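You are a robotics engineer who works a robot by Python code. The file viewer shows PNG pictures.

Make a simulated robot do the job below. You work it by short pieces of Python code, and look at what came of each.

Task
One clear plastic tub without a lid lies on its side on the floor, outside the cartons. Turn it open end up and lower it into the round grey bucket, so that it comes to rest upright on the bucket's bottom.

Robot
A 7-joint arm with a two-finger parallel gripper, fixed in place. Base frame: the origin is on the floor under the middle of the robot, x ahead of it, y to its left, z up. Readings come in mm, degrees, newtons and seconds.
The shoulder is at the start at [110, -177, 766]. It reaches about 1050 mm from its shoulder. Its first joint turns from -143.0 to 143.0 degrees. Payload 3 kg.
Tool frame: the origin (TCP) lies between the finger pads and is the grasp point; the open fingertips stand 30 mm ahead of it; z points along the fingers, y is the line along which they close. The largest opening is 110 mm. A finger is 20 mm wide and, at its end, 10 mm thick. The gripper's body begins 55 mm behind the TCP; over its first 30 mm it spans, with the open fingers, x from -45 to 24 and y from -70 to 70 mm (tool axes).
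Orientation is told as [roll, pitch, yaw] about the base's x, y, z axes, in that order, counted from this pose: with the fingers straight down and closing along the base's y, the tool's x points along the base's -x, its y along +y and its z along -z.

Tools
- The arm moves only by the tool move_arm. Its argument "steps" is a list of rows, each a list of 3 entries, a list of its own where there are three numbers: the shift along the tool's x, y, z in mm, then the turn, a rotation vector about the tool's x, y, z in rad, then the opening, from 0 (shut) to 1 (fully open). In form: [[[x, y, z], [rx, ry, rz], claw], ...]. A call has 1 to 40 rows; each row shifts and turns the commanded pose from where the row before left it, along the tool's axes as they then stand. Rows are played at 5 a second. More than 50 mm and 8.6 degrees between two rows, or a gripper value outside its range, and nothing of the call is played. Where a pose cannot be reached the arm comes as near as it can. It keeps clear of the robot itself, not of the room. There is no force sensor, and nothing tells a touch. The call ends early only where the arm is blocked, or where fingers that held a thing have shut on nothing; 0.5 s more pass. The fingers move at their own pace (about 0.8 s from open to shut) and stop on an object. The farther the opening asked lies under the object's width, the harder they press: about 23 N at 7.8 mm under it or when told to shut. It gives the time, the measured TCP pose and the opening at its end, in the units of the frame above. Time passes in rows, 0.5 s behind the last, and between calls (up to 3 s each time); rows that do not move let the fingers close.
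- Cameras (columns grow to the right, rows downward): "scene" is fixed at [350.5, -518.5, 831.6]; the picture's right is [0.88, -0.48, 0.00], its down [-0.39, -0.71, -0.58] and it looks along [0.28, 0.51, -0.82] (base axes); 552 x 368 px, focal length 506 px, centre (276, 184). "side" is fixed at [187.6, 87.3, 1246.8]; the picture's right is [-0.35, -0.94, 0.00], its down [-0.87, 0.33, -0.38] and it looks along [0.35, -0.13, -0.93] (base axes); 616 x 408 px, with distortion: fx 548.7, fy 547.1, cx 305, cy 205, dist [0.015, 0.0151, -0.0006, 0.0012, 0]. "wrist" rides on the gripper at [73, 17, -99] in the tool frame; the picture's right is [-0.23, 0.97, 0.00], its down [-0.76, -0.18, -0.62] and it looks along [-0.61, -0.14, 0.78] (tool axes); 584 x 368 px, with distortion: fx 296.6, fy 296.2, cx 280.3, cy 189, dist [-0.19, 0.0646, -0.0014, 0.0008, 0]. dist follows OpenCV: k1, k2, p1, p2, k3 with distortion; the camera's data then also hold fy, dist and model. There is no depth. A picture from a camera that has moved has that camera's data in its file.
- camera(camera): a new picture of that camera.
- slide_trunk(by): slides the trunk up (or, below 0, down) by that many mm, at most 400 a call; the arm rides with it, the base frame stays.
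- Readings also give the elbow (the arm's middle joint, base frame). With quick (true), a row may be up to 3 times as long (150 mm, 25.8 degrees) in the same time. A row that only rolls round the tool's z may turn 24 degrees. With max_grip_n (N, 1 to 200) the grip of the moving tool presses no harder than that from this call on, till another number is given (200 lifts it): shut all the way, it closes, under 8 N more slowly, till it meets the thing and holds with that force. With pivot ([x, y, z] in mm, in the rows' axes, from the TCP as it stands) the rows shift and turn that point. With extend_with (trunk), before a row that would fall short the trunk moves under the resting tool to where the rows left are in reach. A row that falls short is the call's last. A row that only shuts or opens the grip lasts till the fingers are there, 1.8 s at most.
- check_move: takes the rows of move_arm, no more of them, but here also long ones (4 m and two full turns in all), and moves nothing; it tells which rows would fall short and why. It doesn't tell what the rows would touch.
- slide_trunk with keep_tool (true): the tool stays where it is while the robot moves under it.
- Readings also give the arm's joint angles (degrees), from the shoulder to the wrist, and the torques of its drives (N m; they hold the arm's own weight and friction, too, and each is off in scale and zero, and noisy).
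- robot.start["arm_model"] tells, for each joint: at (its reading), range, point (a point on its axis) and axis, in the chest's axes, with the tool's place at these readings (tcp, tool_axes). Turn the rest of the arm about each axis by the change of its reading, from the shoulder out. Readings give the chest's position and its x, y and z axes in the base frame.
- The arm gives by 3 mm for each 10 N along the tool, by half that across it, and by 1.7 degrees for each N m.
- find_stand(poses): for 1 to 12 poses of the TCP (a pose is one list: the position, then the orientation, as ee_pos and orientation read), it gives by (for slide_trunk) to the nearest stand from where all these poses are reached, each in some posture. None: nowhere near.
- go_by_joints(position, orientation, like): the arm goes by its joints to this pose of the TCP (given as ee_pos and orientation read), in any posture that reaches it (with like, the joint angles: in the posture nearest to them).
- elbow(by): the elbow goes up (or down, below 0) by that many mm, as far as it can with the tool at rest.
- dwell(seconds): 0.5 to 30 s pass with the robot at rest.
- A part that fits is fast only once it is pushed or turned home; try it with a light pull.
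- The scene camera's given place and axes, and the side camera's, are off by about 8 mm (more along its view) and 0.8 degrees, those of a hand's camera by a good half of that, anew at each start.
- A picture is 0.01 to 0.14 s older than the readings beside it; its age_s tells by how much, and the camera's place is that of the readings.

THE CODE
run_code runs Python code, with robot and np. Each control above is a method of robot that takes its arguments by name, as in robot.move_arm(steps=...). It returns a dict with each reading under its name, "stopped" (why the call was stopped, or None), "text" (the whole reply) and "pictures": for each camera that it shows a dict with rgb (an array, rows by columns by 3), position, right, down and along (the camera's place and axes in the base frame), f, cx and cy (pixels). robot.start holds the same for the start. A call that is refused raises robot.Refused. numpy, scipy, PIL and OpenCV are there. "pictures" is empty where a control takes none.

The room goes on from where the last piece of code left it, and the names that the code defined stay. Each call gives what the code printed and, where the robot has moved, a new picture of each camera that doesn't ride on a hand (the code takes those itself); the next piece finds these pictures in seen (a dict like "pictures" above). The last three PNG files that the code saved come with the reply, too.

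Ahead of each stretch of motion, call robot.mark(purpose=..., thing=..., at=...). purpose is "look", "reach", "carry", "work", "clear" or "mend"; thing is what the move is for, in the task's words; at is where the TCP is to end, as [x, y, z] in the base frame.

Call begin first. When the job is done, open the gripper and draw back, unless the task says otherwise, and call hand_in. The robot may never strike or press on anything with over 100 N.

Request:
begin()

```text
The code runs in /workdir/runs/start0.
time: 0.0
ee_pos: [417.4, -356.7, 272.1]
orientation: [0.0, 0.1, 0.1]
finger_gap: 109.8
joint angles: [33.9, 7.7, 35.9, 35.2, 97.9, -39.4, 22.5]
joint torques: [0.36, 12.14, 1.64, -0.96, -0.01, -0.06, 0.02]
elbow: [218.4, -439.1, 473.4]
trunk travel left (down, up): [-72.0, 818.0]
chest position: [-0.1, -1.3, 680.4]
chest axes: [[1.0, -0.0002, -0.0009], [0.0002, 1.0, 0.0022], [0.0009, -0.0022, 1.0]]
at 0 s; pictures: scene, side
```

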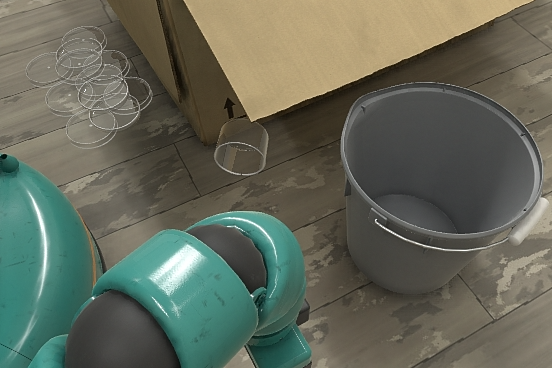

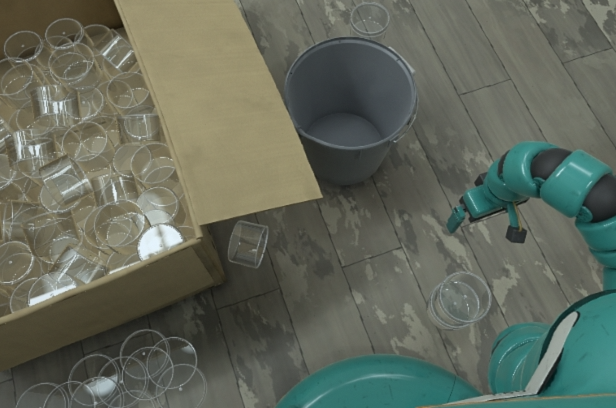

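```python
from PIL import Image
import cv2
print(robot.start.keys())
for k,v in robot.start.items():
    if k!='pictures': print(k, v)
P=robot.start['pictures']
for k,p in P.items():
    print(k,{a:b for a,b in p.items() if a!='rgb'})
def crop(p,box,s,name):
    im=Image.fromarray(p['rgb']).crop(box)
    im=im.resize((im.width*s,im.height*s),Image.BICUBIC); im.save(name)
crop(P['scene'],(190,90,300,200),8,'a.png')
crop(P['side'],(200,195,300,295),8,'b.png')
w=robot.camera(camera='wrist')
print({a:b for a,b in w['pictures']['wrist'].items() if a!='rgb'})
crop(w['pictures']['wrist'],(0,0,584,368),2,'c.png')
```

```text
dict_keys(['stopped', 'text', 'time', 'ee_pos', 'orientation', 'finger_gap', 'joint angles', 'joint torques', 'elbow', 'trunk travel left (down, up)', 'chest position', 'chest axes', 'pictures', 'arm_model'])
stopped None
text time: 0.0
ee_pos: [417.4, -356.7, 272.1]
orientation: [0.0, 0.1, 0.1]
finger_gap: 109.8
joint angles: [33.9, 7.7, 35.9, 35.2, 97.9, -39.4, 22.5]
joint torques: [0.36, 12.14, 1.64, -0.96, -0.01, -0.06, 0.02]
elbow: [218.4, -439.1, 473.4]
trunk travel left (down, up): [-72.0, 818.0]
chest position: [-0.1, -1.3, 680.4]
chest axes: [[1.0, -0.0002, -0.0009], [0.0002, 1.0, 0.0022], [0.0009, -0.0022, 1.0]]
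time 0.0
ee_pos [417.4, -356.7, 272.1]
orientation [0.0, 0.1, 0.1]
finger_gap 109.8
joint angles [33.9, 7.7, 35.9, 35.2, 97.9, -39.4, 22.5]
joint torques [0.36, 12.14, 1.64, -0.96, -0.01, -0.06, 0.02]
elbow [218.4, -439.1, 473.4]
trunk travel left (down, up) [-72.0, 818.0]
chest position [-0.1, -1.3, 680.4]
chest axes [[1.0, -0.0002, -0.0009], [0.0002, 1.0, 0.0022], [0.0009, -0.0022, 1.0]]
arm_model {'at': [33.9, 7.72, 35.92, 35.16, 97.85, -39.37, 22.45], 'range': [[-141.0, 141.0], [-24.0, 37.0], [-36.0, 36.0], [-17.0, 37.0], [-164.0, 164.0], [-39.0, 39.0], [-172.0, 172.0]], 'point': [[109.3, -175.5, 85.6], [131.2, -190.5, -126.7], [148.4, -248.3, -235.0], [219.1, -436.6, -206.1], [272.2, -414.5, -175.5], [417.7, -354.6, -210.8], [417.8, -354.8, -270.8]], 'axis': [[0.0009, -0.0022, -1.0], [-1.6732, -2.49, 0.0041], [-1.5256, 1.0238, -0.7902], [-1.9391, -0.1932, 3.4932], [0.8146, 0.3386, 0.4709], [1.1451, -2.7728, 0.0131], [0.0014, -0.0041, -1.0]], 'slides': [False, False, False, False, False, False, False], 'tcp': [417.9, -355.4, -405.8], 'tool_axes': [[-1.0, 0.0002, -0.0014], [0.0002, 1.0, -0.0041], [0.0014, -0.0041, -1.0]]}
scene {'position': array([ 350.5, -518.5,  831.6]), 'right': array([ 0.8764, -0.4815,  0.    ]), 'down': array([-0.3925, -0.7144, -0.5793]), 'along': array([ 0.2789,  0.5077, -0.8151]), 'f': 505.5, 'cx': 276.0, 'cy': 184.0, 'age_s': 0.065}
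wrist {'position': array([ 345.7, -338.9,  370.6]), 'right': array([2.280e-01, 9.737e-01, 6.000e-04]), 'down': array([ 0.7628, -0.179 ,  0.6214]), 'along': array([ 0.6052, -0.1412, -0.7835]), 'f': 296.6, 'cx': 280.3, 'cy': 189.0, 'fy': 296.2, 'dist': array([-0.19  ,  0.0646, -0.0014,  0.0008,  0.    ]), 'model': 'radial', 'age_s': 0.014}
side {'position': array([ 187.6,   87.3, 1246.8]), 'right': array([-0.3546, -0.935 ,  0.    ]), 'down': array([-0.866 ,  0.3284, -0.3771]), 'along': array([ 0.3526, -0.1337, -0.9262]), 'f': 548.7, 'cx': 305.0, 'cy': 205.0, 'fy': 547.1, 'dist': array([ 0.015 ,  0.0151, -0.0006,  0.0012,  0.    ]), 'model': 'radial', 'age_s': 0.089}
{'position': array([ 345.7, -338.9,  370.6]), 'right': array([2.280e-01, 9.737e-01, 6.000e-04]), 'down': array([ 0.7628, -0.179 ,  0.6214]), 'along': array([ 0.6052, -0.1412, -0.7835]), 'f': 296.6, 'cx': 280.3, 'cy': 189.0, 'fy': 296.2, 'dist': array([-0.19  ,  0.0646, -0.0014,  0.0008,  0.    ]), 'model': 'radial', 'age_s': 0.014}
at 0 s; pictures: a.png, b.png, c.png
```

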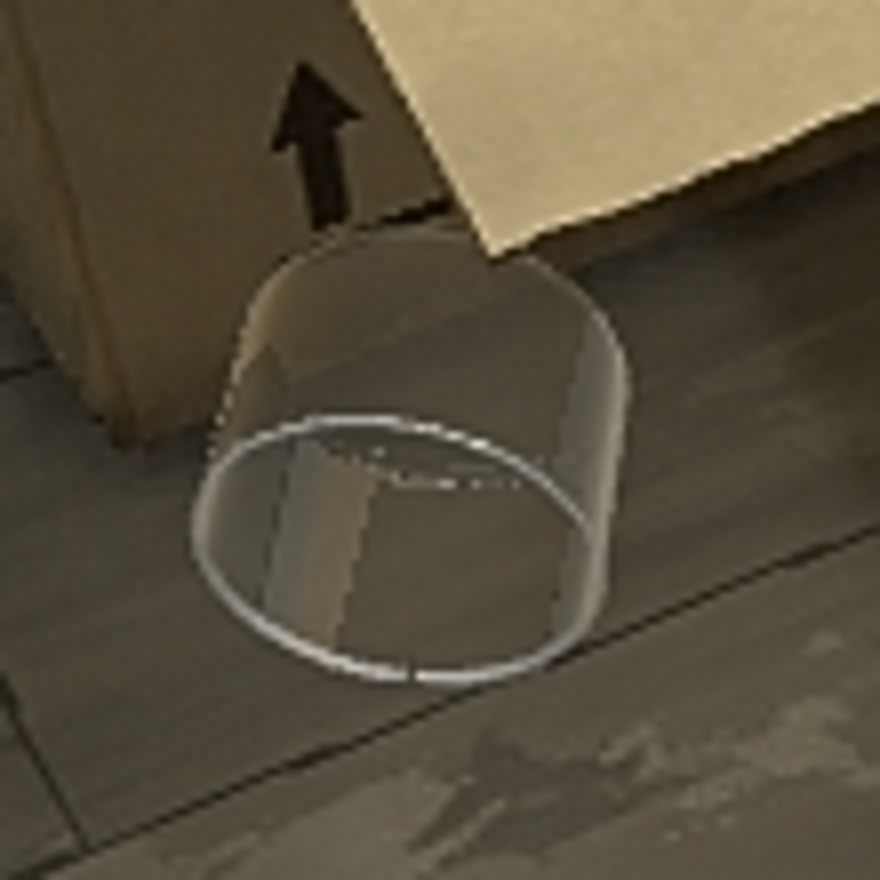

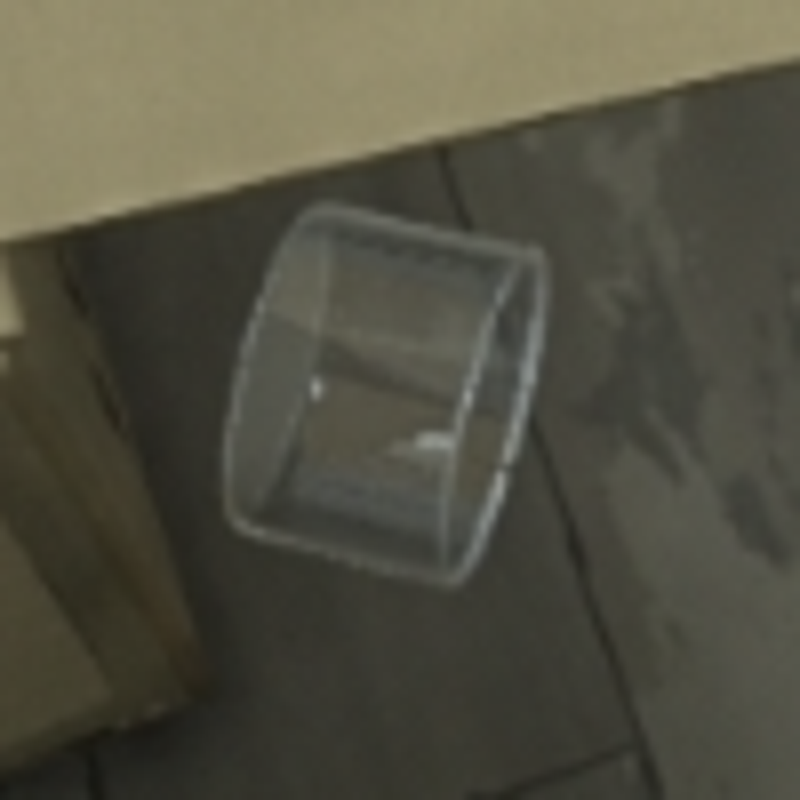

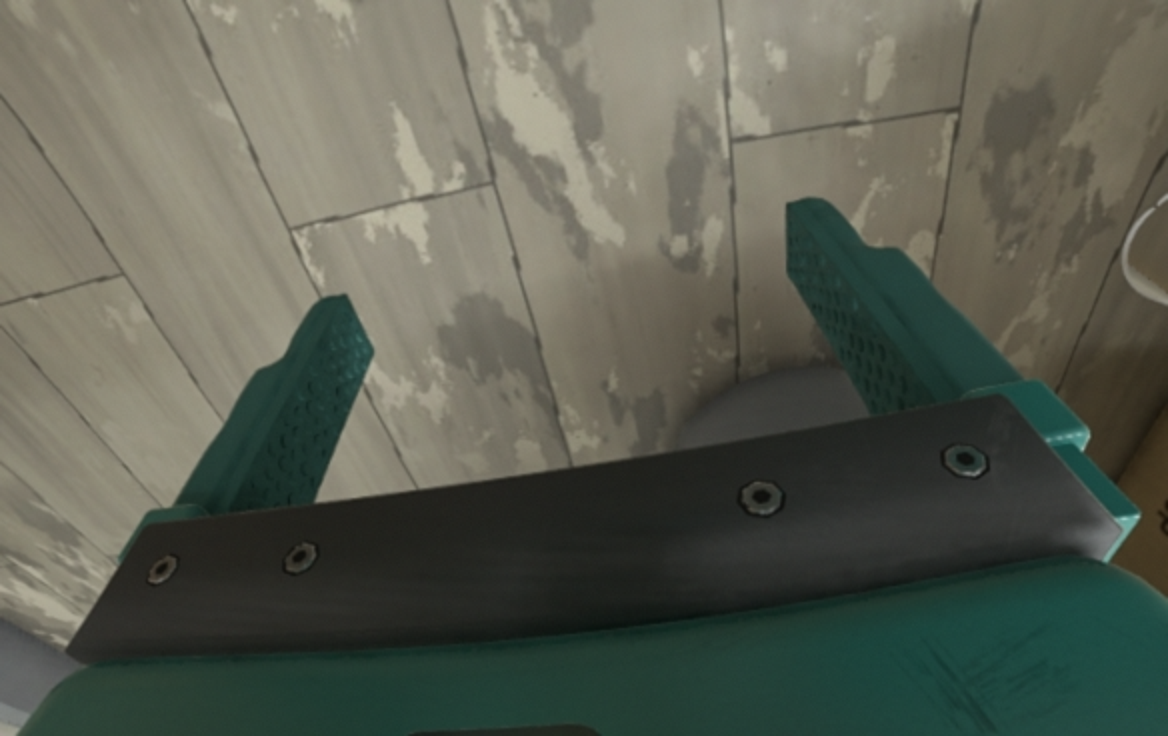

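```python
crop(P['scene'],(330,65,552,305),5,'a.png')
crop(P['side'],(270,20,430,200),6,'b.png')
crop(P['side'],(0,0,616,408),2,'c.png')
```

```text
at 0 s; pictures: a.png, b.png, c.png
```

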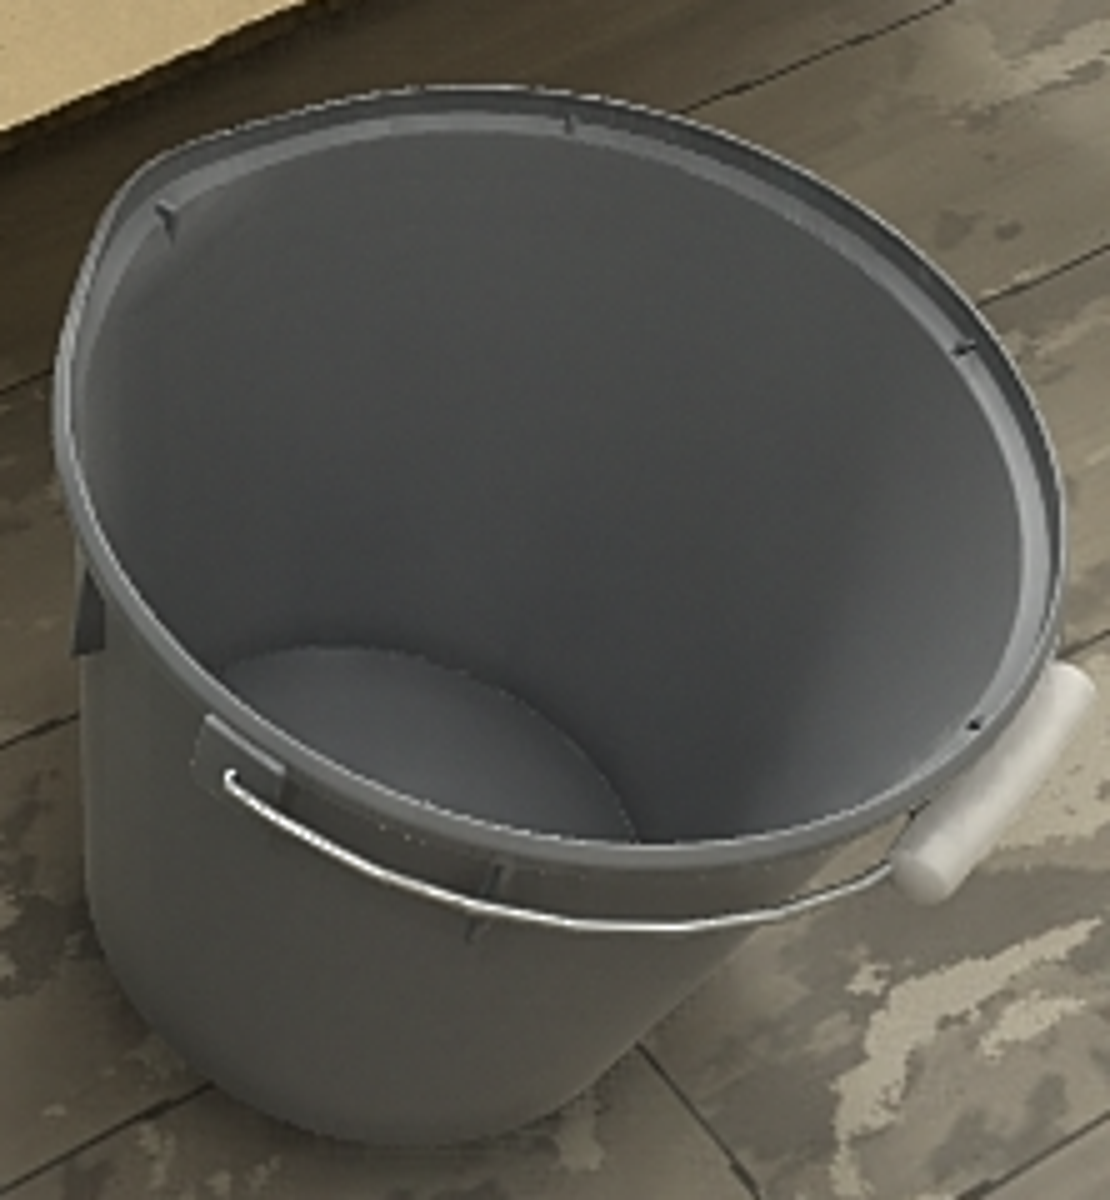

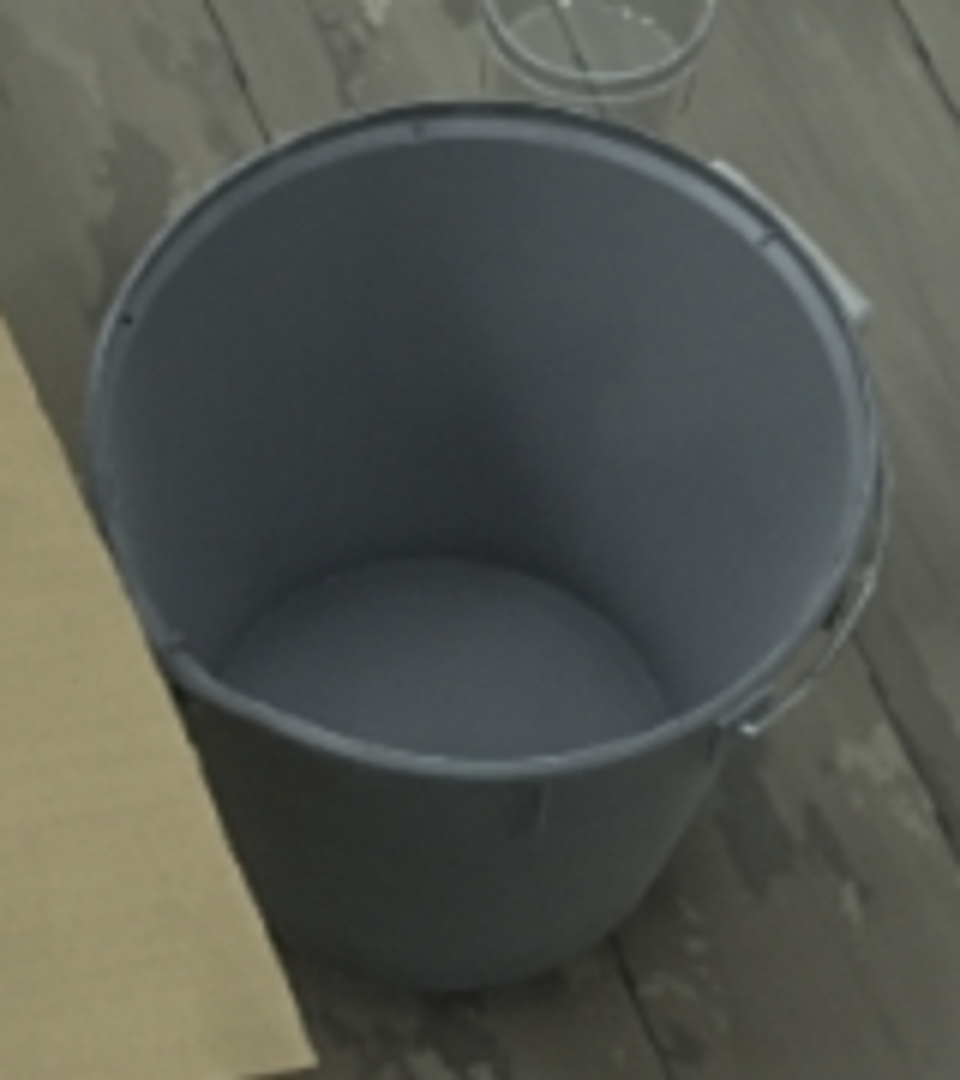

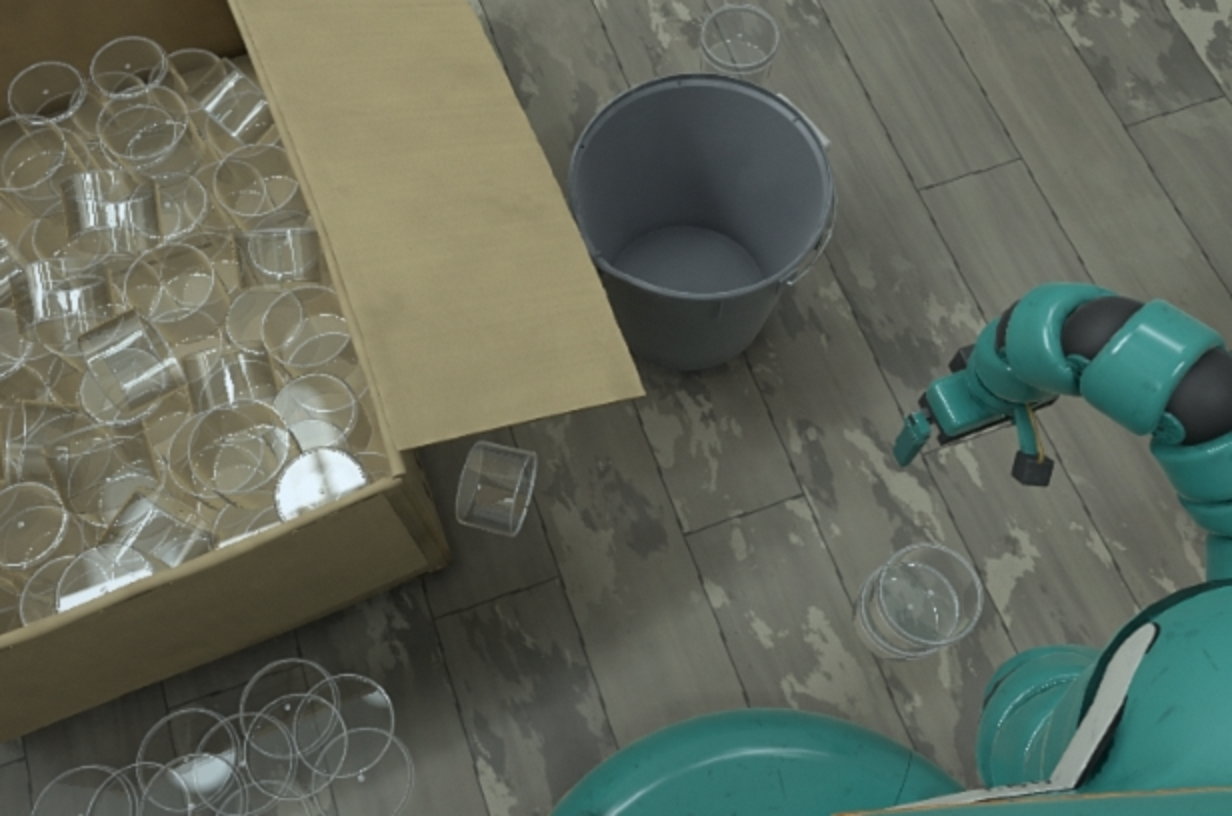

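```python
from scipy.optimize import least_squares
from scipy.spatial.transform import Rotation as Rot
np.set_printoptions(precision=2,suppress=True,linewidth=150)
def KD(p):
    K=np.array([[p['f'],0,p['cx']],[0,p.get('fy',p['f']),p['cy']],[0,0,1.]])
    return K,np.array(p.get('dist',np.zeros(5)),float)
def Rc(p): return np.array([p['right'],p['down'],p['along']],float)
def proj(p,X):
    X=np.atleast_2d(np.array(X,float)); K,D=KD(p)
    c=(X-p['position'])@Rc(p).T
    uv,_=cv2.projectPoints(c,np.zeros(3),np.zeros(3),K,D)
    return uv[:,0]
def ray(p,uv):
    K,D=KD(p)
    n=cv2.undistortPointsIter(np.array([[uv]],float),K,D,None,None,(3,100,1e-9))[0,0]
    d=np.array([n[0],n[1],1])@Rc(p); return d/np.linalg.norm(d)
def onz(p,uv,z=0):
    d=ray(p,uv); return p['position']+d*(z-p['position'][2])/d[2]
def tri(*obs):
    A=np.zeros((3,3));b=np.zeros(3)
    for p,uv in obs:
        d=ray(p,uv);M=np.eye(3)-np.outer(d,d);A+=M;b+=M@p['position']
    X=np.linalg.solve(A,b)
    return X,[round(float(np.linalg.norm(np.cross(X-p['position'],ray(p,uv)))),1) for p,uv in obs]
S,D,W0=P['scene'],P['side'],P['wrist']
print('flap corner',tri((S,(190+492/8,90+258/8)),(D,(270+318/6,20+1065/6))))
print('carton floor corner',tri((S,(190+125/8,90+447/8)),(D,(200+208/8,195+695/8))))
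print('floor joints')
print(onz(S,(175,143)),onz(D,(218,309)))
print(onz(S,(200,195)),onz(D,(280,288)))
print(onz(D,(342.5,267)),onz(W0,(479.5,55)))
print(onz(D,(402,247)),onz(W0,(366,70.5)))
print(onz(D,(460,95)),onz(D,(510.5,79)))
print('stack',onz(D,(452,305)),onz(D,(464,297),100),onz(D,(464,297),150))
crop(S,(0,0,552,368),3,'a.png')
crop(D,(180,180,480,380),5,'b.png')
crop(D,(400,120,616,380),5,'c.png')
```

```text
flap corner (array([548.55, -84.76, 308.9 ]), [1.5, 1.5])
carton floor corner (array([545.33, 146.77,  14.26]), [2.7, 2.7])
floor joints
[497.34 198.05   0.  ] [492.76 183.48   0.  ]
[489.75  48.7    0.  ] [488.56  35.     0.  ]
[ 483.9  -119.04    0.  ] [ 477.41 -108.14    0.  ]
[ 479.41 -269.85    0.  ] [ 471.83 -257.96   -0.  ]
[ 812.48 -590.95    0.  ] [ 809.55 -740.12    0.  ]
stack [ 312.71 -318.21    0.  ] [ 309.05 -316.91  100.  ] [ 303.76 -299.29  150.  ]
at 0 s; pictures: a.png, b.png, c.png
```

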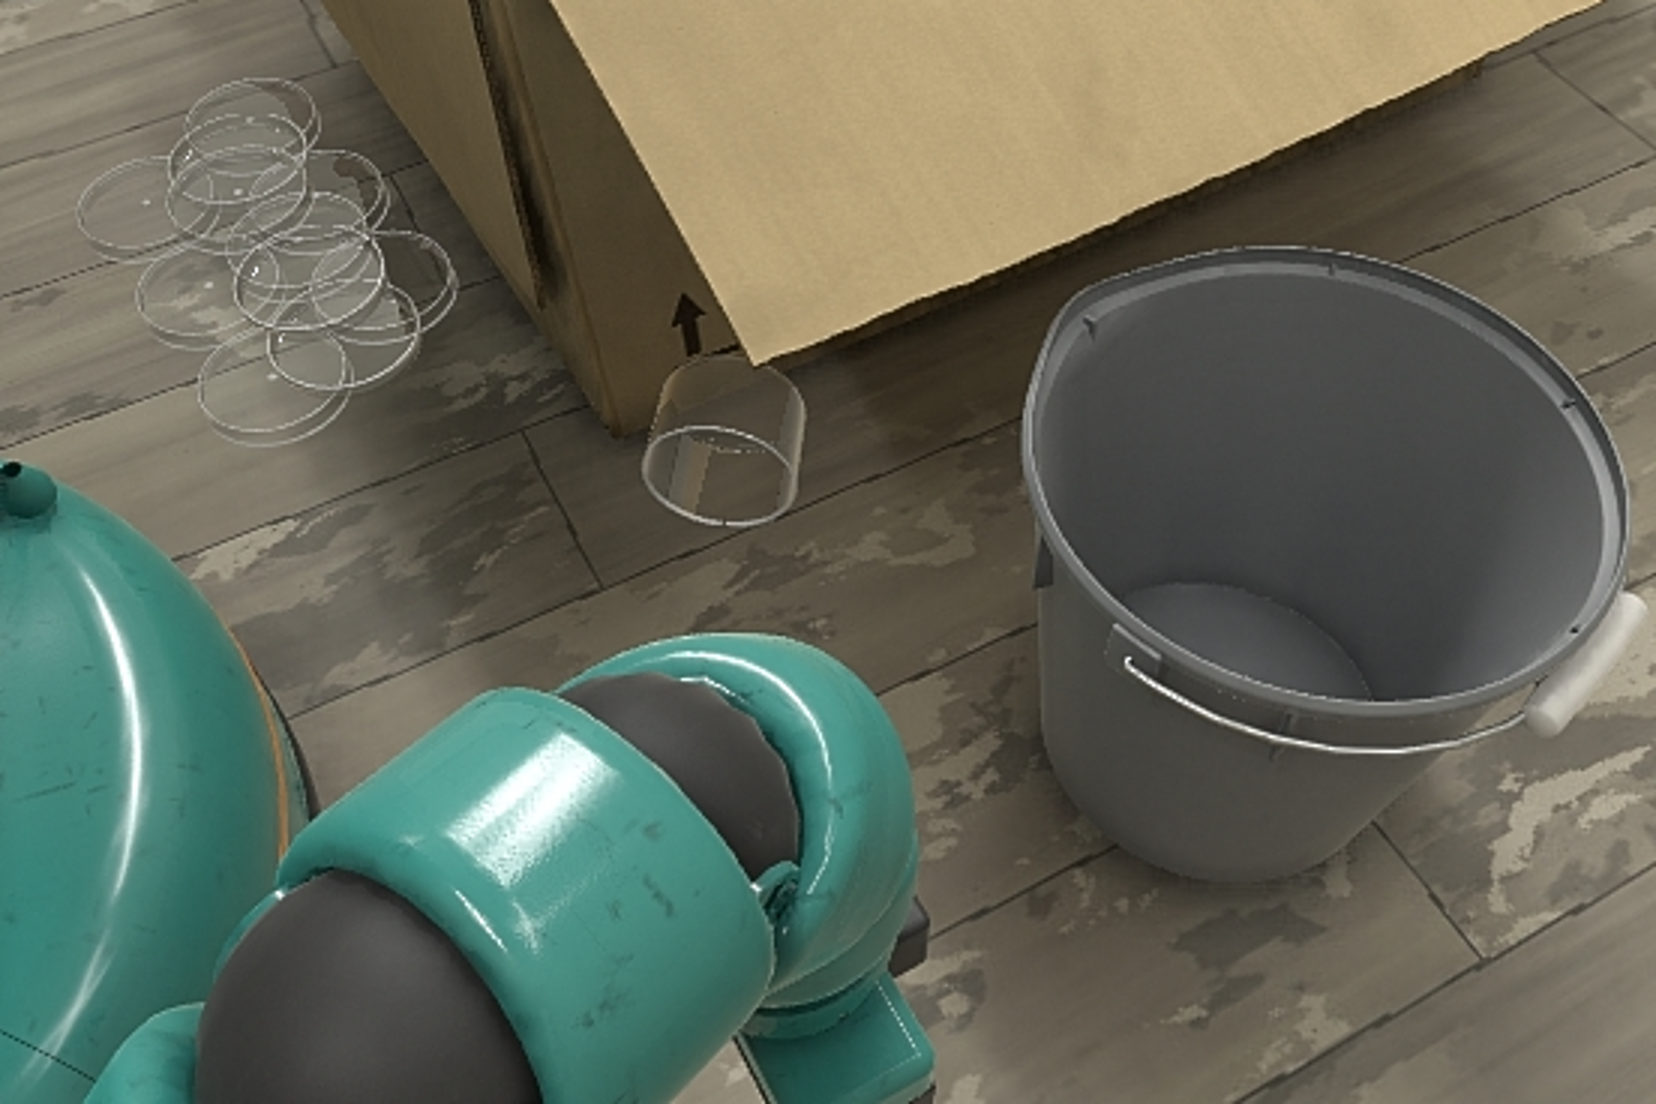

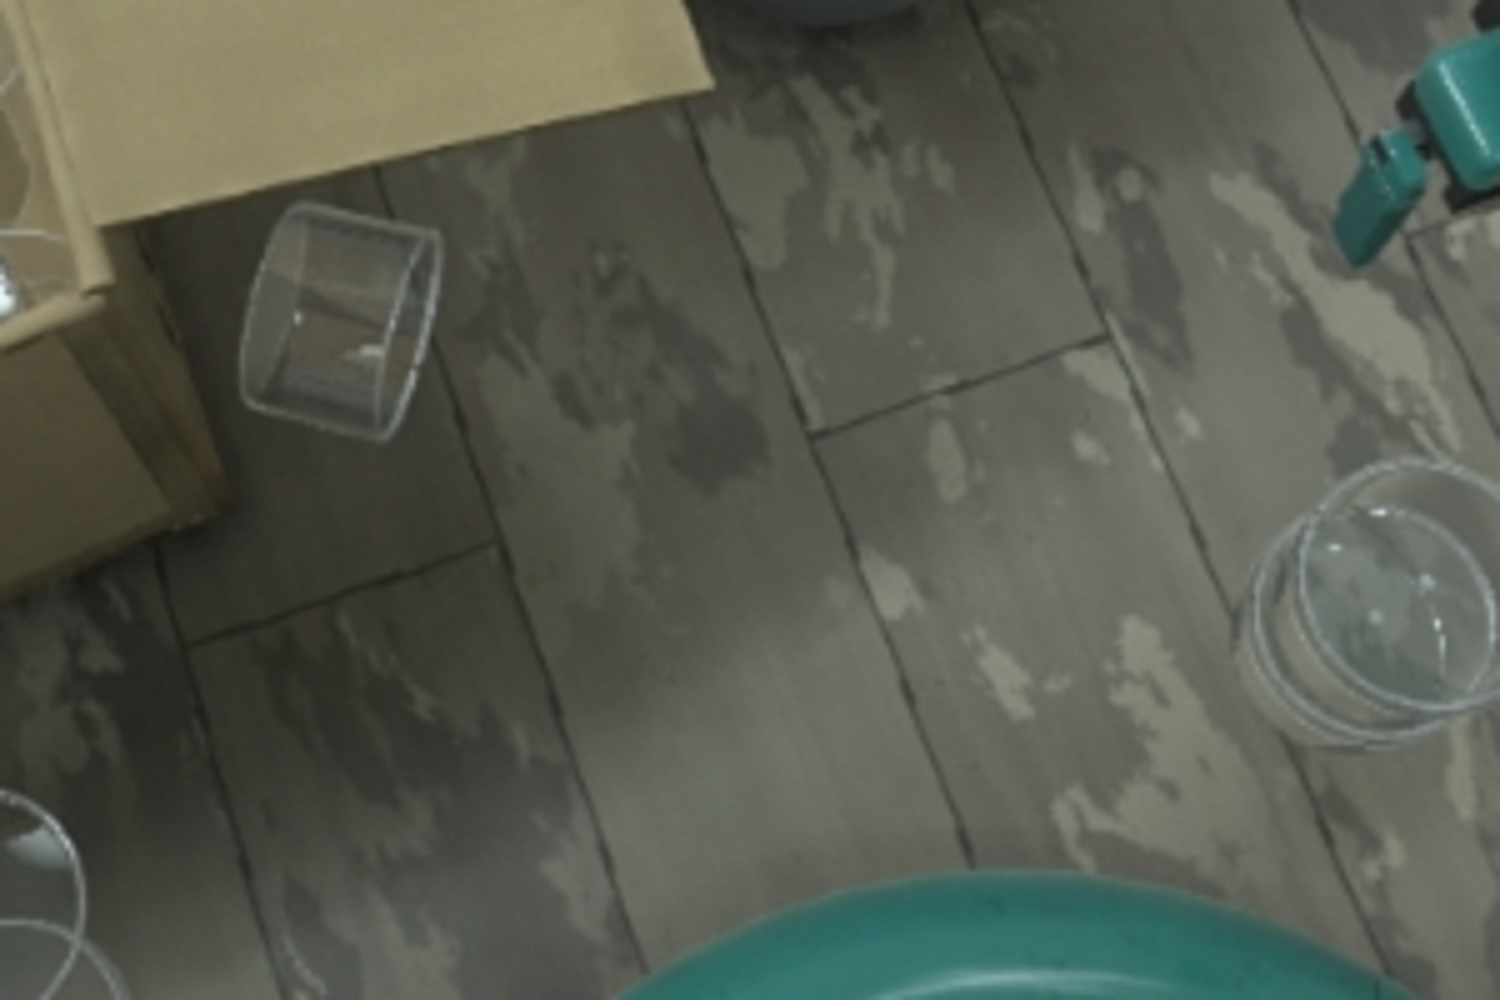

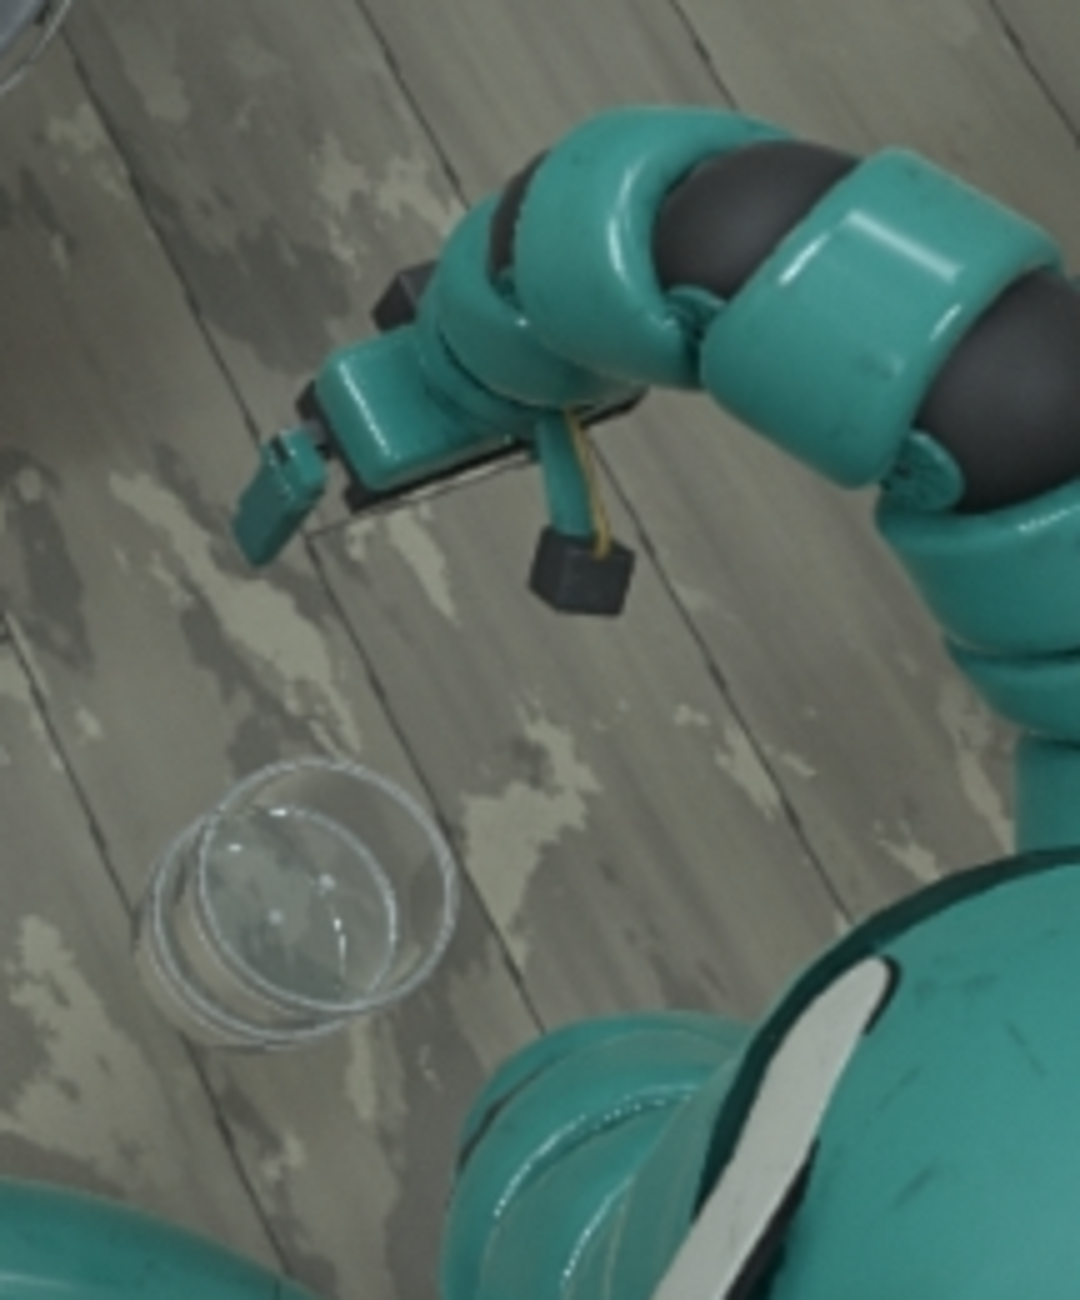

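```python
def rect(p,x0=300,x1=1000,y0=-700,y1=300,z=0,res=1.0):
    xs=np.arange(x1,x0,-res); ys=np.arange(y1,y0,-res)
    X,Y=np.meshgrid(xs,ys,indexing='ij')
    pts=np.c_[X.ravel(),Y.ravel(),np.full(X.size,z)]
    c=(pts-p['position'])@Rc(p).T
    K,Dd=KD(p)
    x=c[:,0]/c[:,2];y=c[:,1]/c[:,2];r2=x*x+y*y
    k=1+Dd[0]*r2+Dd[1]*r2**2
    u=K[0,0]*(x*k+2*Dd[2]*x*y+Dd[3]*(r2+2*x*x))+K[0,2]; v=K[1,1]*(y*k+Dd[2]*(r2+2*y*y)+2*Dd[3]*x*y)+K[1,2]
    u[c[:,2]<=0]=-100
    return cv2.remap(p['rgb'],(u-0.5).reshape(X.shape).astype(np.float32),(v-0.5).reshape(X.shape).astype(np.float32),cv2.INTER_CUBIC)
for n,p in zip('abc',(S,D,W0)):
    r=rect(p,res=0.75); r=np.clip(r.astype(float)*(1.6 if n!='c' else 1.1),0,255).astype(np.uint8)
    Image.fromarray(r).save(n+'.png')
```

```text
at 0 s; pictures: a.png, b.png, c.png
```

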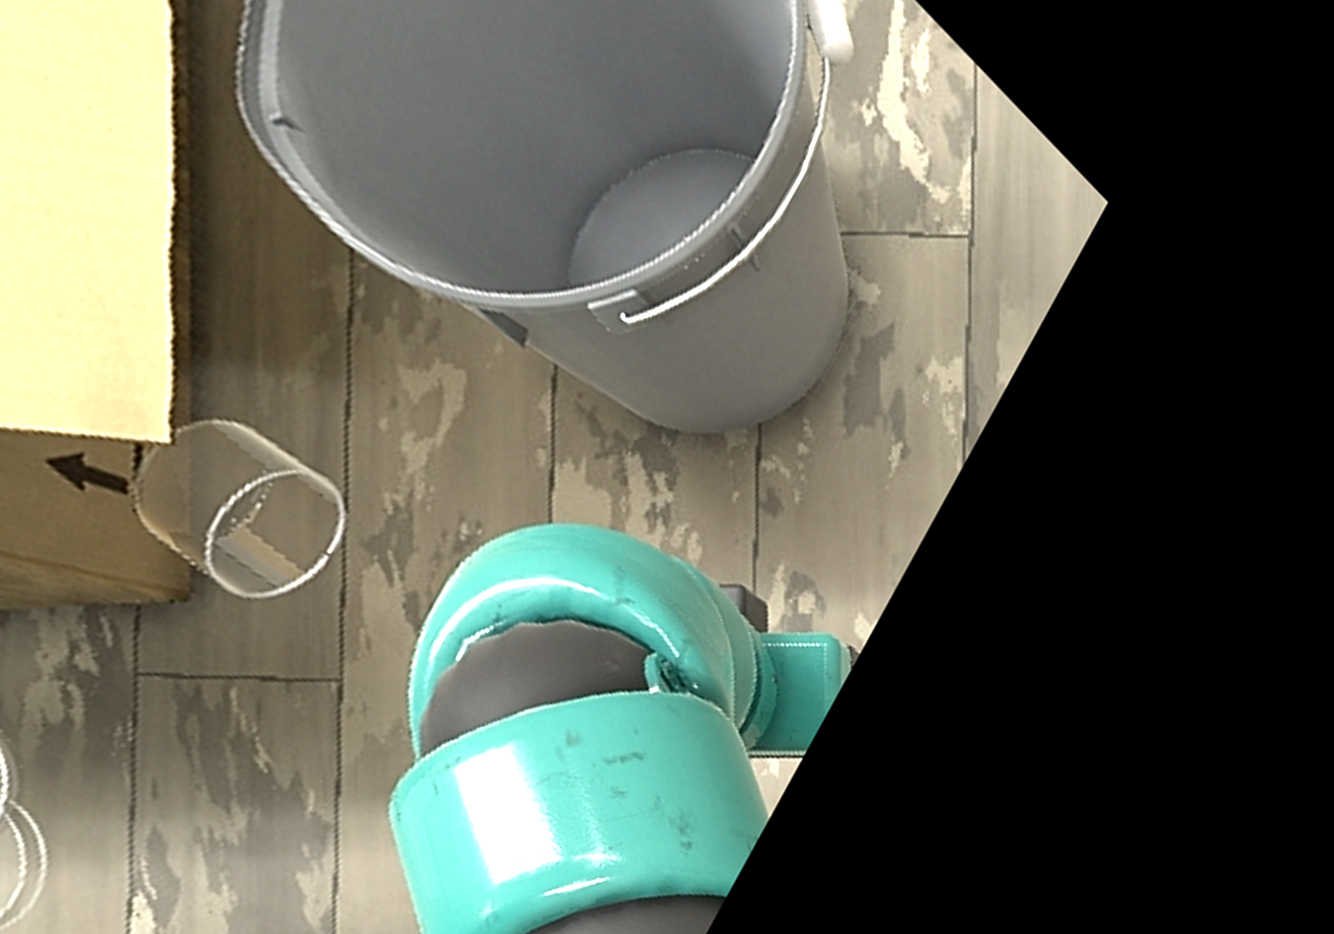

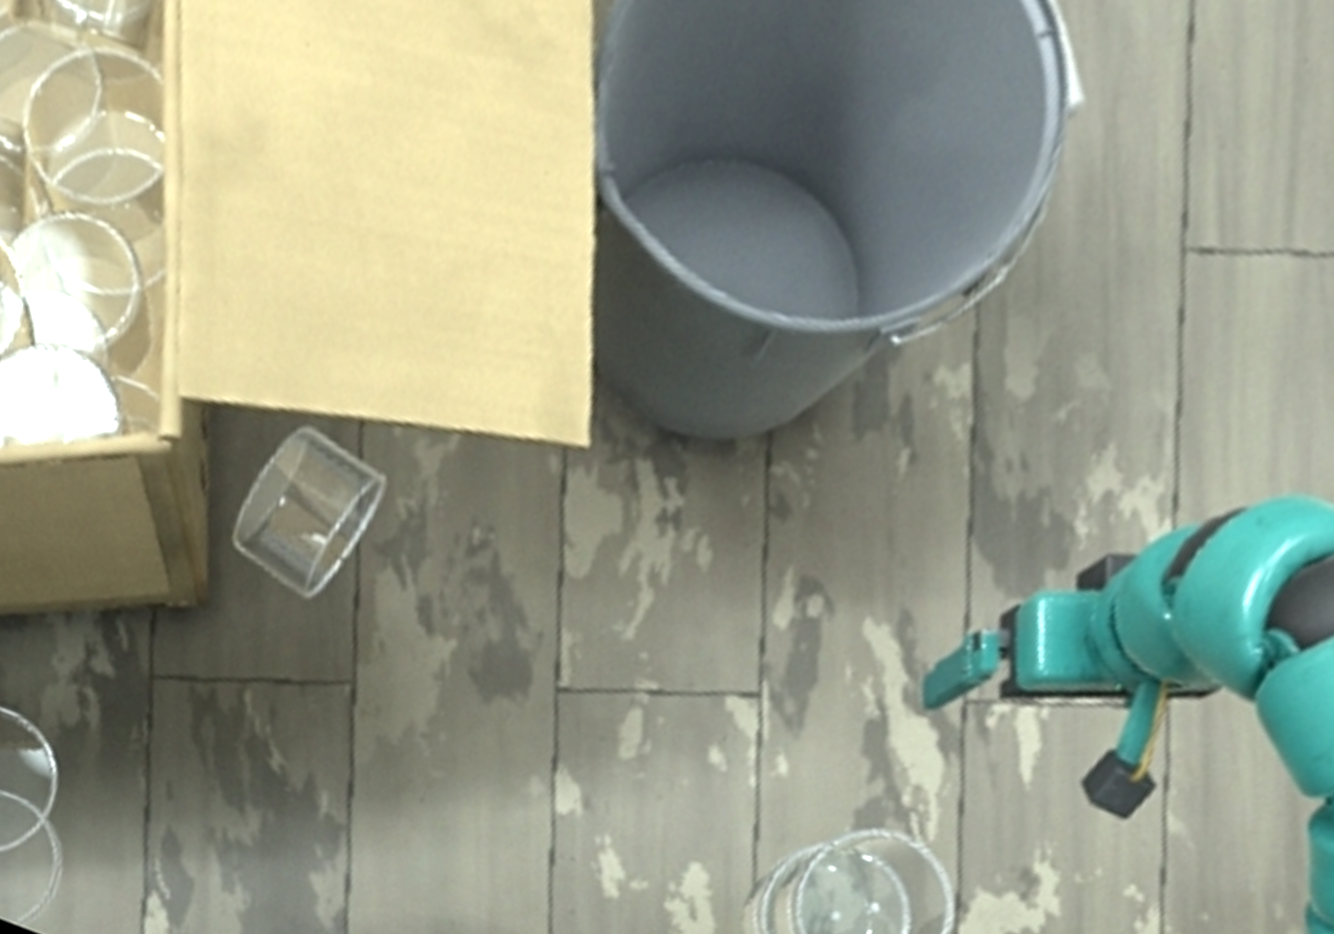

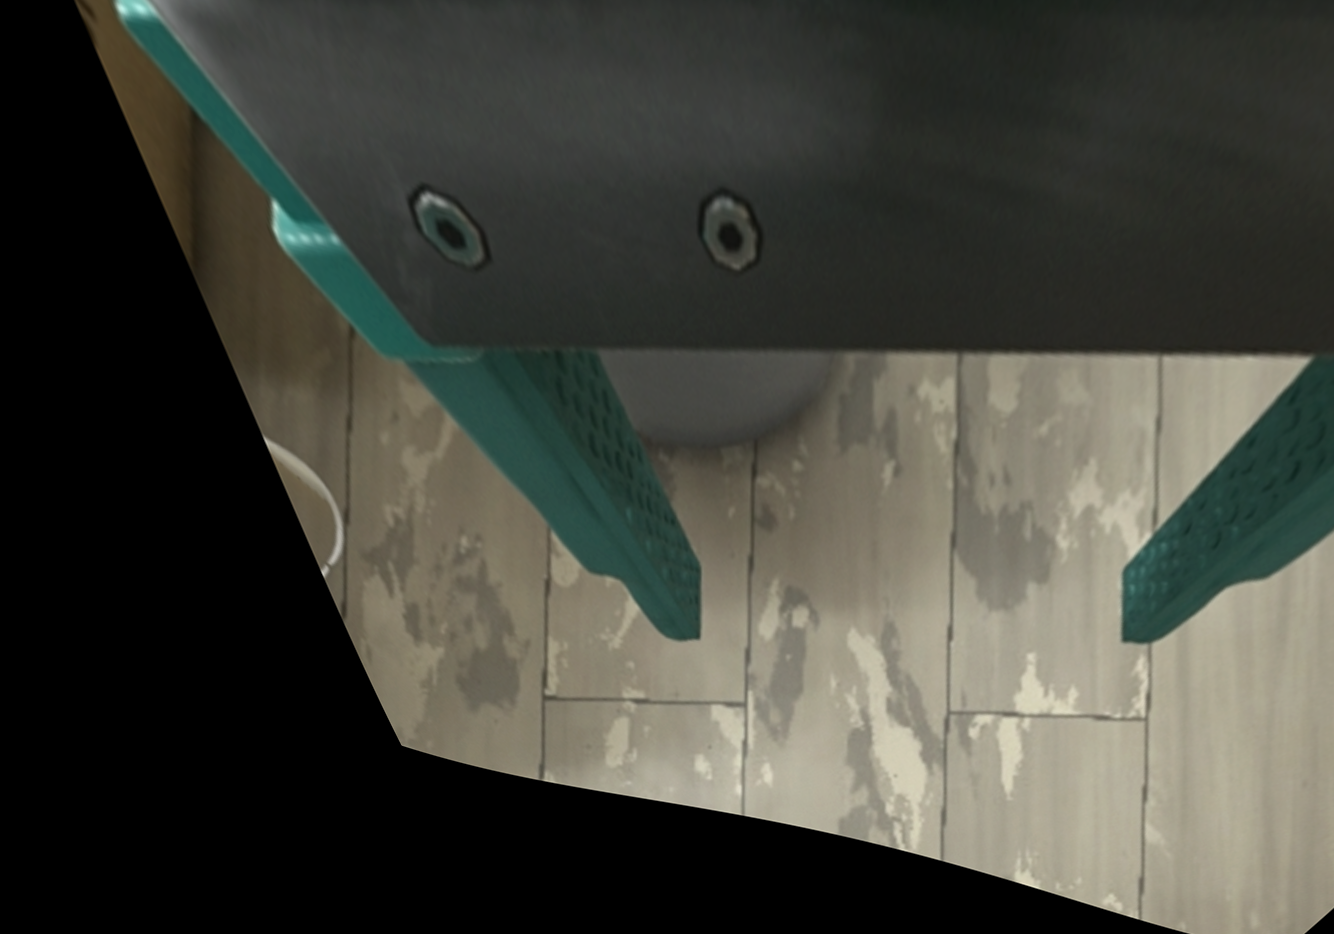

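```python
res=0.75
RR={k:cv2.GaussianBlur(cv2.cvtColor(rect(p,res=res),cv2.COLOR_RGB2GRAY).astype(np.float32),(0,0),2.0 if k!='D' else 1.0) for k,p in dict(S=S,D=D,W=W0).items()}
RR={k:v/(cv2.GaussianBlur(v,(0,0),20)+1) for k,v in RR.items()}
cams=dict(S=S,D=D,W=W0)
def r2X(c,r): return np.array([1000-r*res,300-c*res,0])
def match(a,b,c,r,h=28,s=30):
    t=RR[a][r-h:r+h+1,c-h:c+h+1]; win=RR[b][r-h-s:r+h+s+1,c-h-s:c+h+s+1]
    m=cv2.matchTemplate(win,t,cv2.TM_CCOEFF_NORMED); _,mx,_,l=cv2.minMaxLoc(m)
    return c+l[0]-s,r+l[1]-s,mx
feats=[]
for (c,r),others in [((153,678),'S'),((353,683),'S'),((430,470),'SW'),((400,540),'SW'),((650,490),'S'),((590,490),'S'),((800,465),'SW'),((905,455),'SW'),((950,385),'SW'),((785,510),'SW'),((810,590),'W'),((560,690),'W'),((758,695),'W'),((500,660),'W'),((480,545),'W'),((632,730),'W'),((880,640),'W'),((915,760),'W'),((1025,745),'W'),((1105,480),'W'),((1020,385),'W'),((200,740),'S'),((280,800),'S'),((320,860),'S'),((385,620),'S'),((110,660),'S'),((870,420),'SW')]:
    ob={'D':proj(D,r2X(c,r))[0]}
    for o in others:
        c2,r2,mx=match('D',o,c,r)
        print((c,r),o,c2-c,r2-r,round(mx,2))
        if mx>0.7: ob[o]=proj(cams[o],r2X(c2,r2))[0]
    if len(ob)>1: feats.append(ob)
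crop(W0,(110,80,470,220),4,'a.png')
crop(D,(435,190,485,245),16,'b.png')
```

```text
(153, 678) S -15 -3 0.96
(353, 683) S -13 -3 0.98
(430, 470) S -13 -7 0.74
(430, 470) W -13 7 0.7
(400, 540) S -13 -4 0.75
(400, 540) W -12 8 0.7
(650, 490) S -11 -5 0.99
(590, 490) S -12 -6 0.94
(800, 465) S -10 -5 0.96
(800, 465) W -15 11 0.93
(905, 455) S -8 -5 0.97
(905, 455) W -15 13 0.97
(950, 385) S -8 -6 0.98
(950, 385) W -16 15 0.94
(785, 510) S -10 -5 0.97
(785, 510) W -14 12 0.97
(810, 590) W -15 11 0.99
(560, 690) W -13 8 0.99
(758, 695) W -14 10 0.98
(500, 660) W -13 7 0.97
(480, 545) W -13 8 0.97
(632, 730) W -13 7 0.89
(880, 640) W -16 11 0.99
(915, 760) W -17 10 0.99
(1025, 745) W -18 11 0.96
(1105, 480) W -19 15 0.99
(1020, 385) W -17 16 0.89
(200, 740) S -15 -2 0.97
(280, 800) S -14 -1 0.96
(320, 860) S -13 0 0.98
(385, 620) S -14 -4 0.94
(110, 660) S -16 -3 0.98
(870, 420) S -9 -5 0.96
(870, 420) W -15 13 0.92
at 0 s; pictures: a.png, b.png
```

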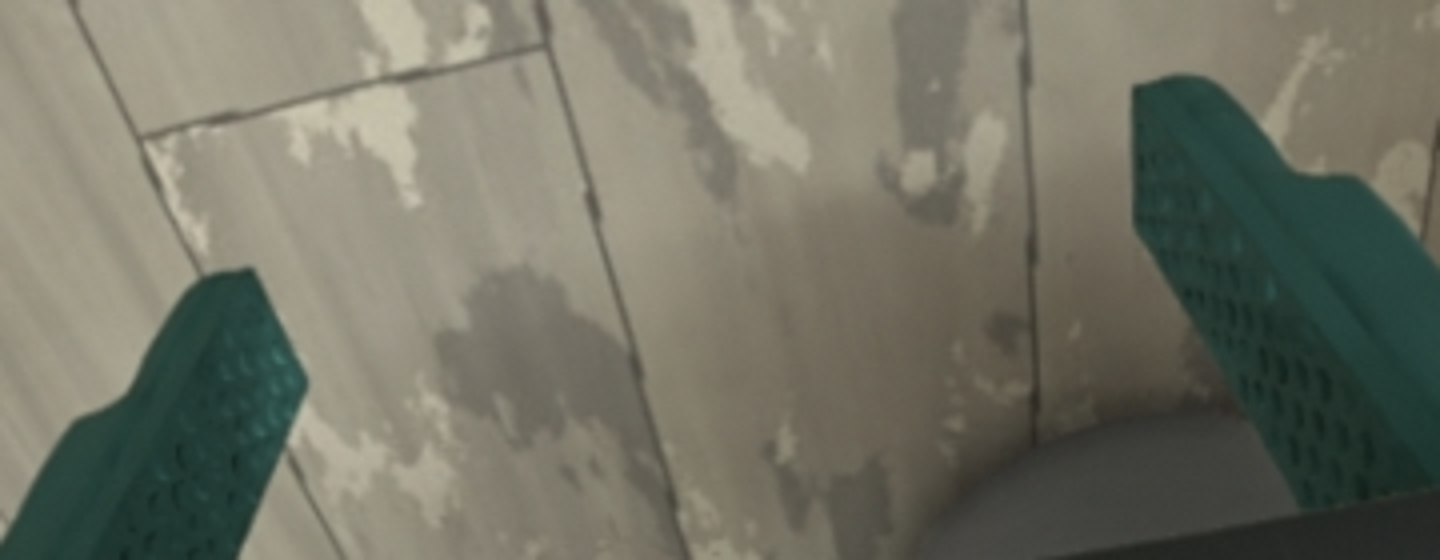

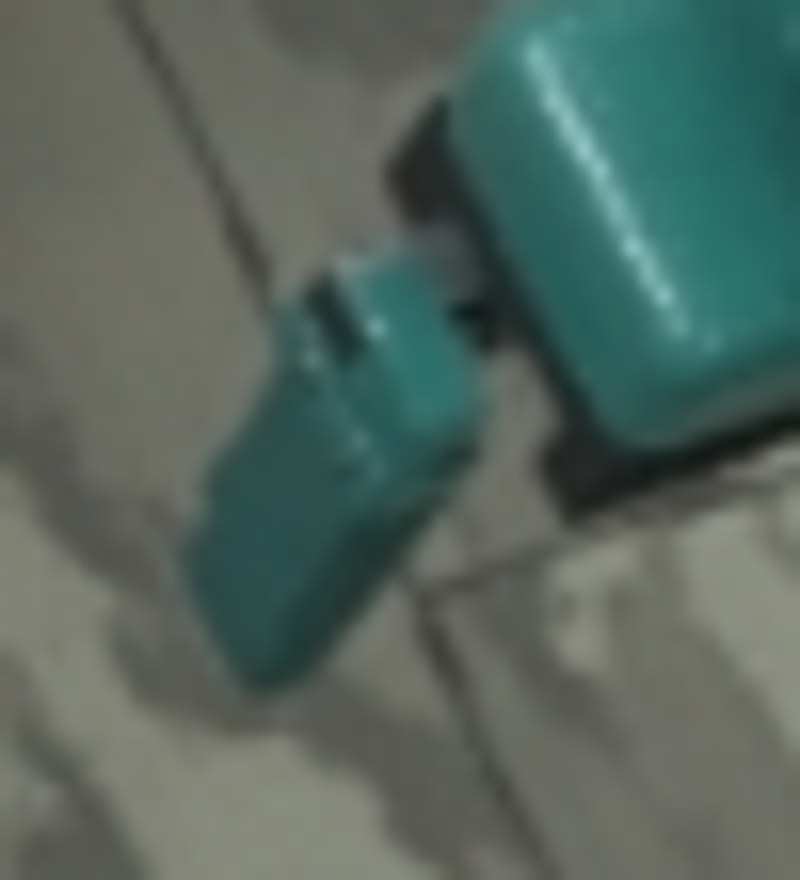

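```python
R0=np.diag([-1.,1,-1])
def o2R(o): return Rot.from_euler('xyz',o,degrees=True).as_matrix()@R0
def R2o(R): return Rot.from_matrix(R@R0.T).as_euler('xyz',degrees=True)
st=robot.start
Rt=o2R(st['orientation']); pt=np.array(st['ee_pos'])
tipsT=np.array([[10,55,30],[-10,55,30],[10,-55,30],[-10,-55,30.]])
tipsUV=np.array([(110+1133/4,80+88/4),(110+1134/4,80+222/4),(110+251/4,80+268/4),(110+308/4,80+380/4)])
print(proj(W0,pt+tipsT@Rt.T)-tipsUV)
def adj(p,x):
    q=dict(p); R=Rc(p); R2=Rot.from_rotvec(np.radians(x[3:6])).as_matrix()@R
    q['position']=p['position']+x[:3]@R; q['right'],q['down'],q['along']=R2; return q
free=[{'S':(190+492/8,90+258/8),'D':(270+318/6,20+1065/6)},
      {'S':(330+572/5,65+124/5),'D':(270+128/6,20+320/6)},
      {'S':(330+963/5,65+349/5),'D':(270+420/6,20+131/6)},
      {'S':(330+976/5,65+724/5),'D':(270+768/6,20+240/6)},
      {'S':(330+230/5,65+778/5),'D':(270+750/6,20+730/6)}]
def resid(x):
    c=dict(S=adj(S,x[:6]),D=adj(D,x[6:12]),W=adj(W0,x[12:18])); r=[]
    r+=list(x[:6]/[5,5,8,.5,.5,.5])+list(x[6:12]/[5,5,8,.5,.5,.5])+list(x[12:18]/[3,3,4,.3,.3,.3])
    for ob in feats:
        X=np.mean([onz(c[k],uv) for k,uv in ob.items()],0)
        for k,uv in ob.items(): r+=list((proj(c[k],X)[0]-uv)/0.4)
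    for ob in free:
        X,_=tri(*[(c[k],uv) for k,uv in ob.items()])
        for k,uv in ob.items(): r+=list((proj(c[k],X)[0]-uv)/0.6)
    r+=list(((proj(c['W'],pt+tipsT@Rt.T)-tipsUV)/1.5).ravel())
    r+=list((proj(c['D'],pt+Rt@[10,60,30])[0]-(435+262/16,190+695/16))/1.2)
    return np.array(r)
sol=least_squares(resid,np.zeros(18),loss='soft_l1',diff_step=None)
xc=sol.x; print(xc.reshape(3,6)); print(np.abs(sol.fun).max(), sol.fun[-30:])
Sc,Dc,Wc=adj(S,xc[:6]),adj(D,xc[6:12]),adj(W0,xc[12:])
for ob in free: print(tri((Sc,ob['S']),(Dc,ob['D'])))
print('carton floor corner',tri((Sc,(190+125/8,90+447/8)),(Dc,(200+208/8,195+695/8))))
```

```text
[[-5.14  2.07]
 [-4.31  5.16]
 [-2.81  3.75]
 [-1.44  5.85]]
[[-1.46  6.04 14.35  0.03  0.29 -0.32]
 [ 3.98 -0.67  3.29  0.34  0.35 -0.24]
 [-1.61  1.89  0.39  0.08  0.05  0.25]]
1.7933120312453616 [ 0.   -0.01 -0.01  0.04 -0.51  0.31 -0.07 -0.38 -0.54  0.28 -0.04 -0.34  0.15 -0.07 -0.03  0.14 -0.22  0.15 -0.07 -0.12 -0.65 -1.28 -0.35  0.97
  0.28 -0.62  1.01  1.05  1.34  0.42]
(array([546.42, -82.38, 297.39]), [0.0, 0.0])
(array([ 857.7 , -133.09,  253.48]), [0.5, 0.5])
(array([ 896.02, -261.55,  254.03]), [0.5, 0.5])
(array([ 804.19, -359.28,  255.59]), [0.1, 0.1])
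(array([ 628.36, -274.31,  246.88]), [0.2, 0.2])
carton floor corner (array([543.27, 153.23,  -0.22]), [0.8, 0.8])
at 0 s; pictures: none, as the robot has not moved
```

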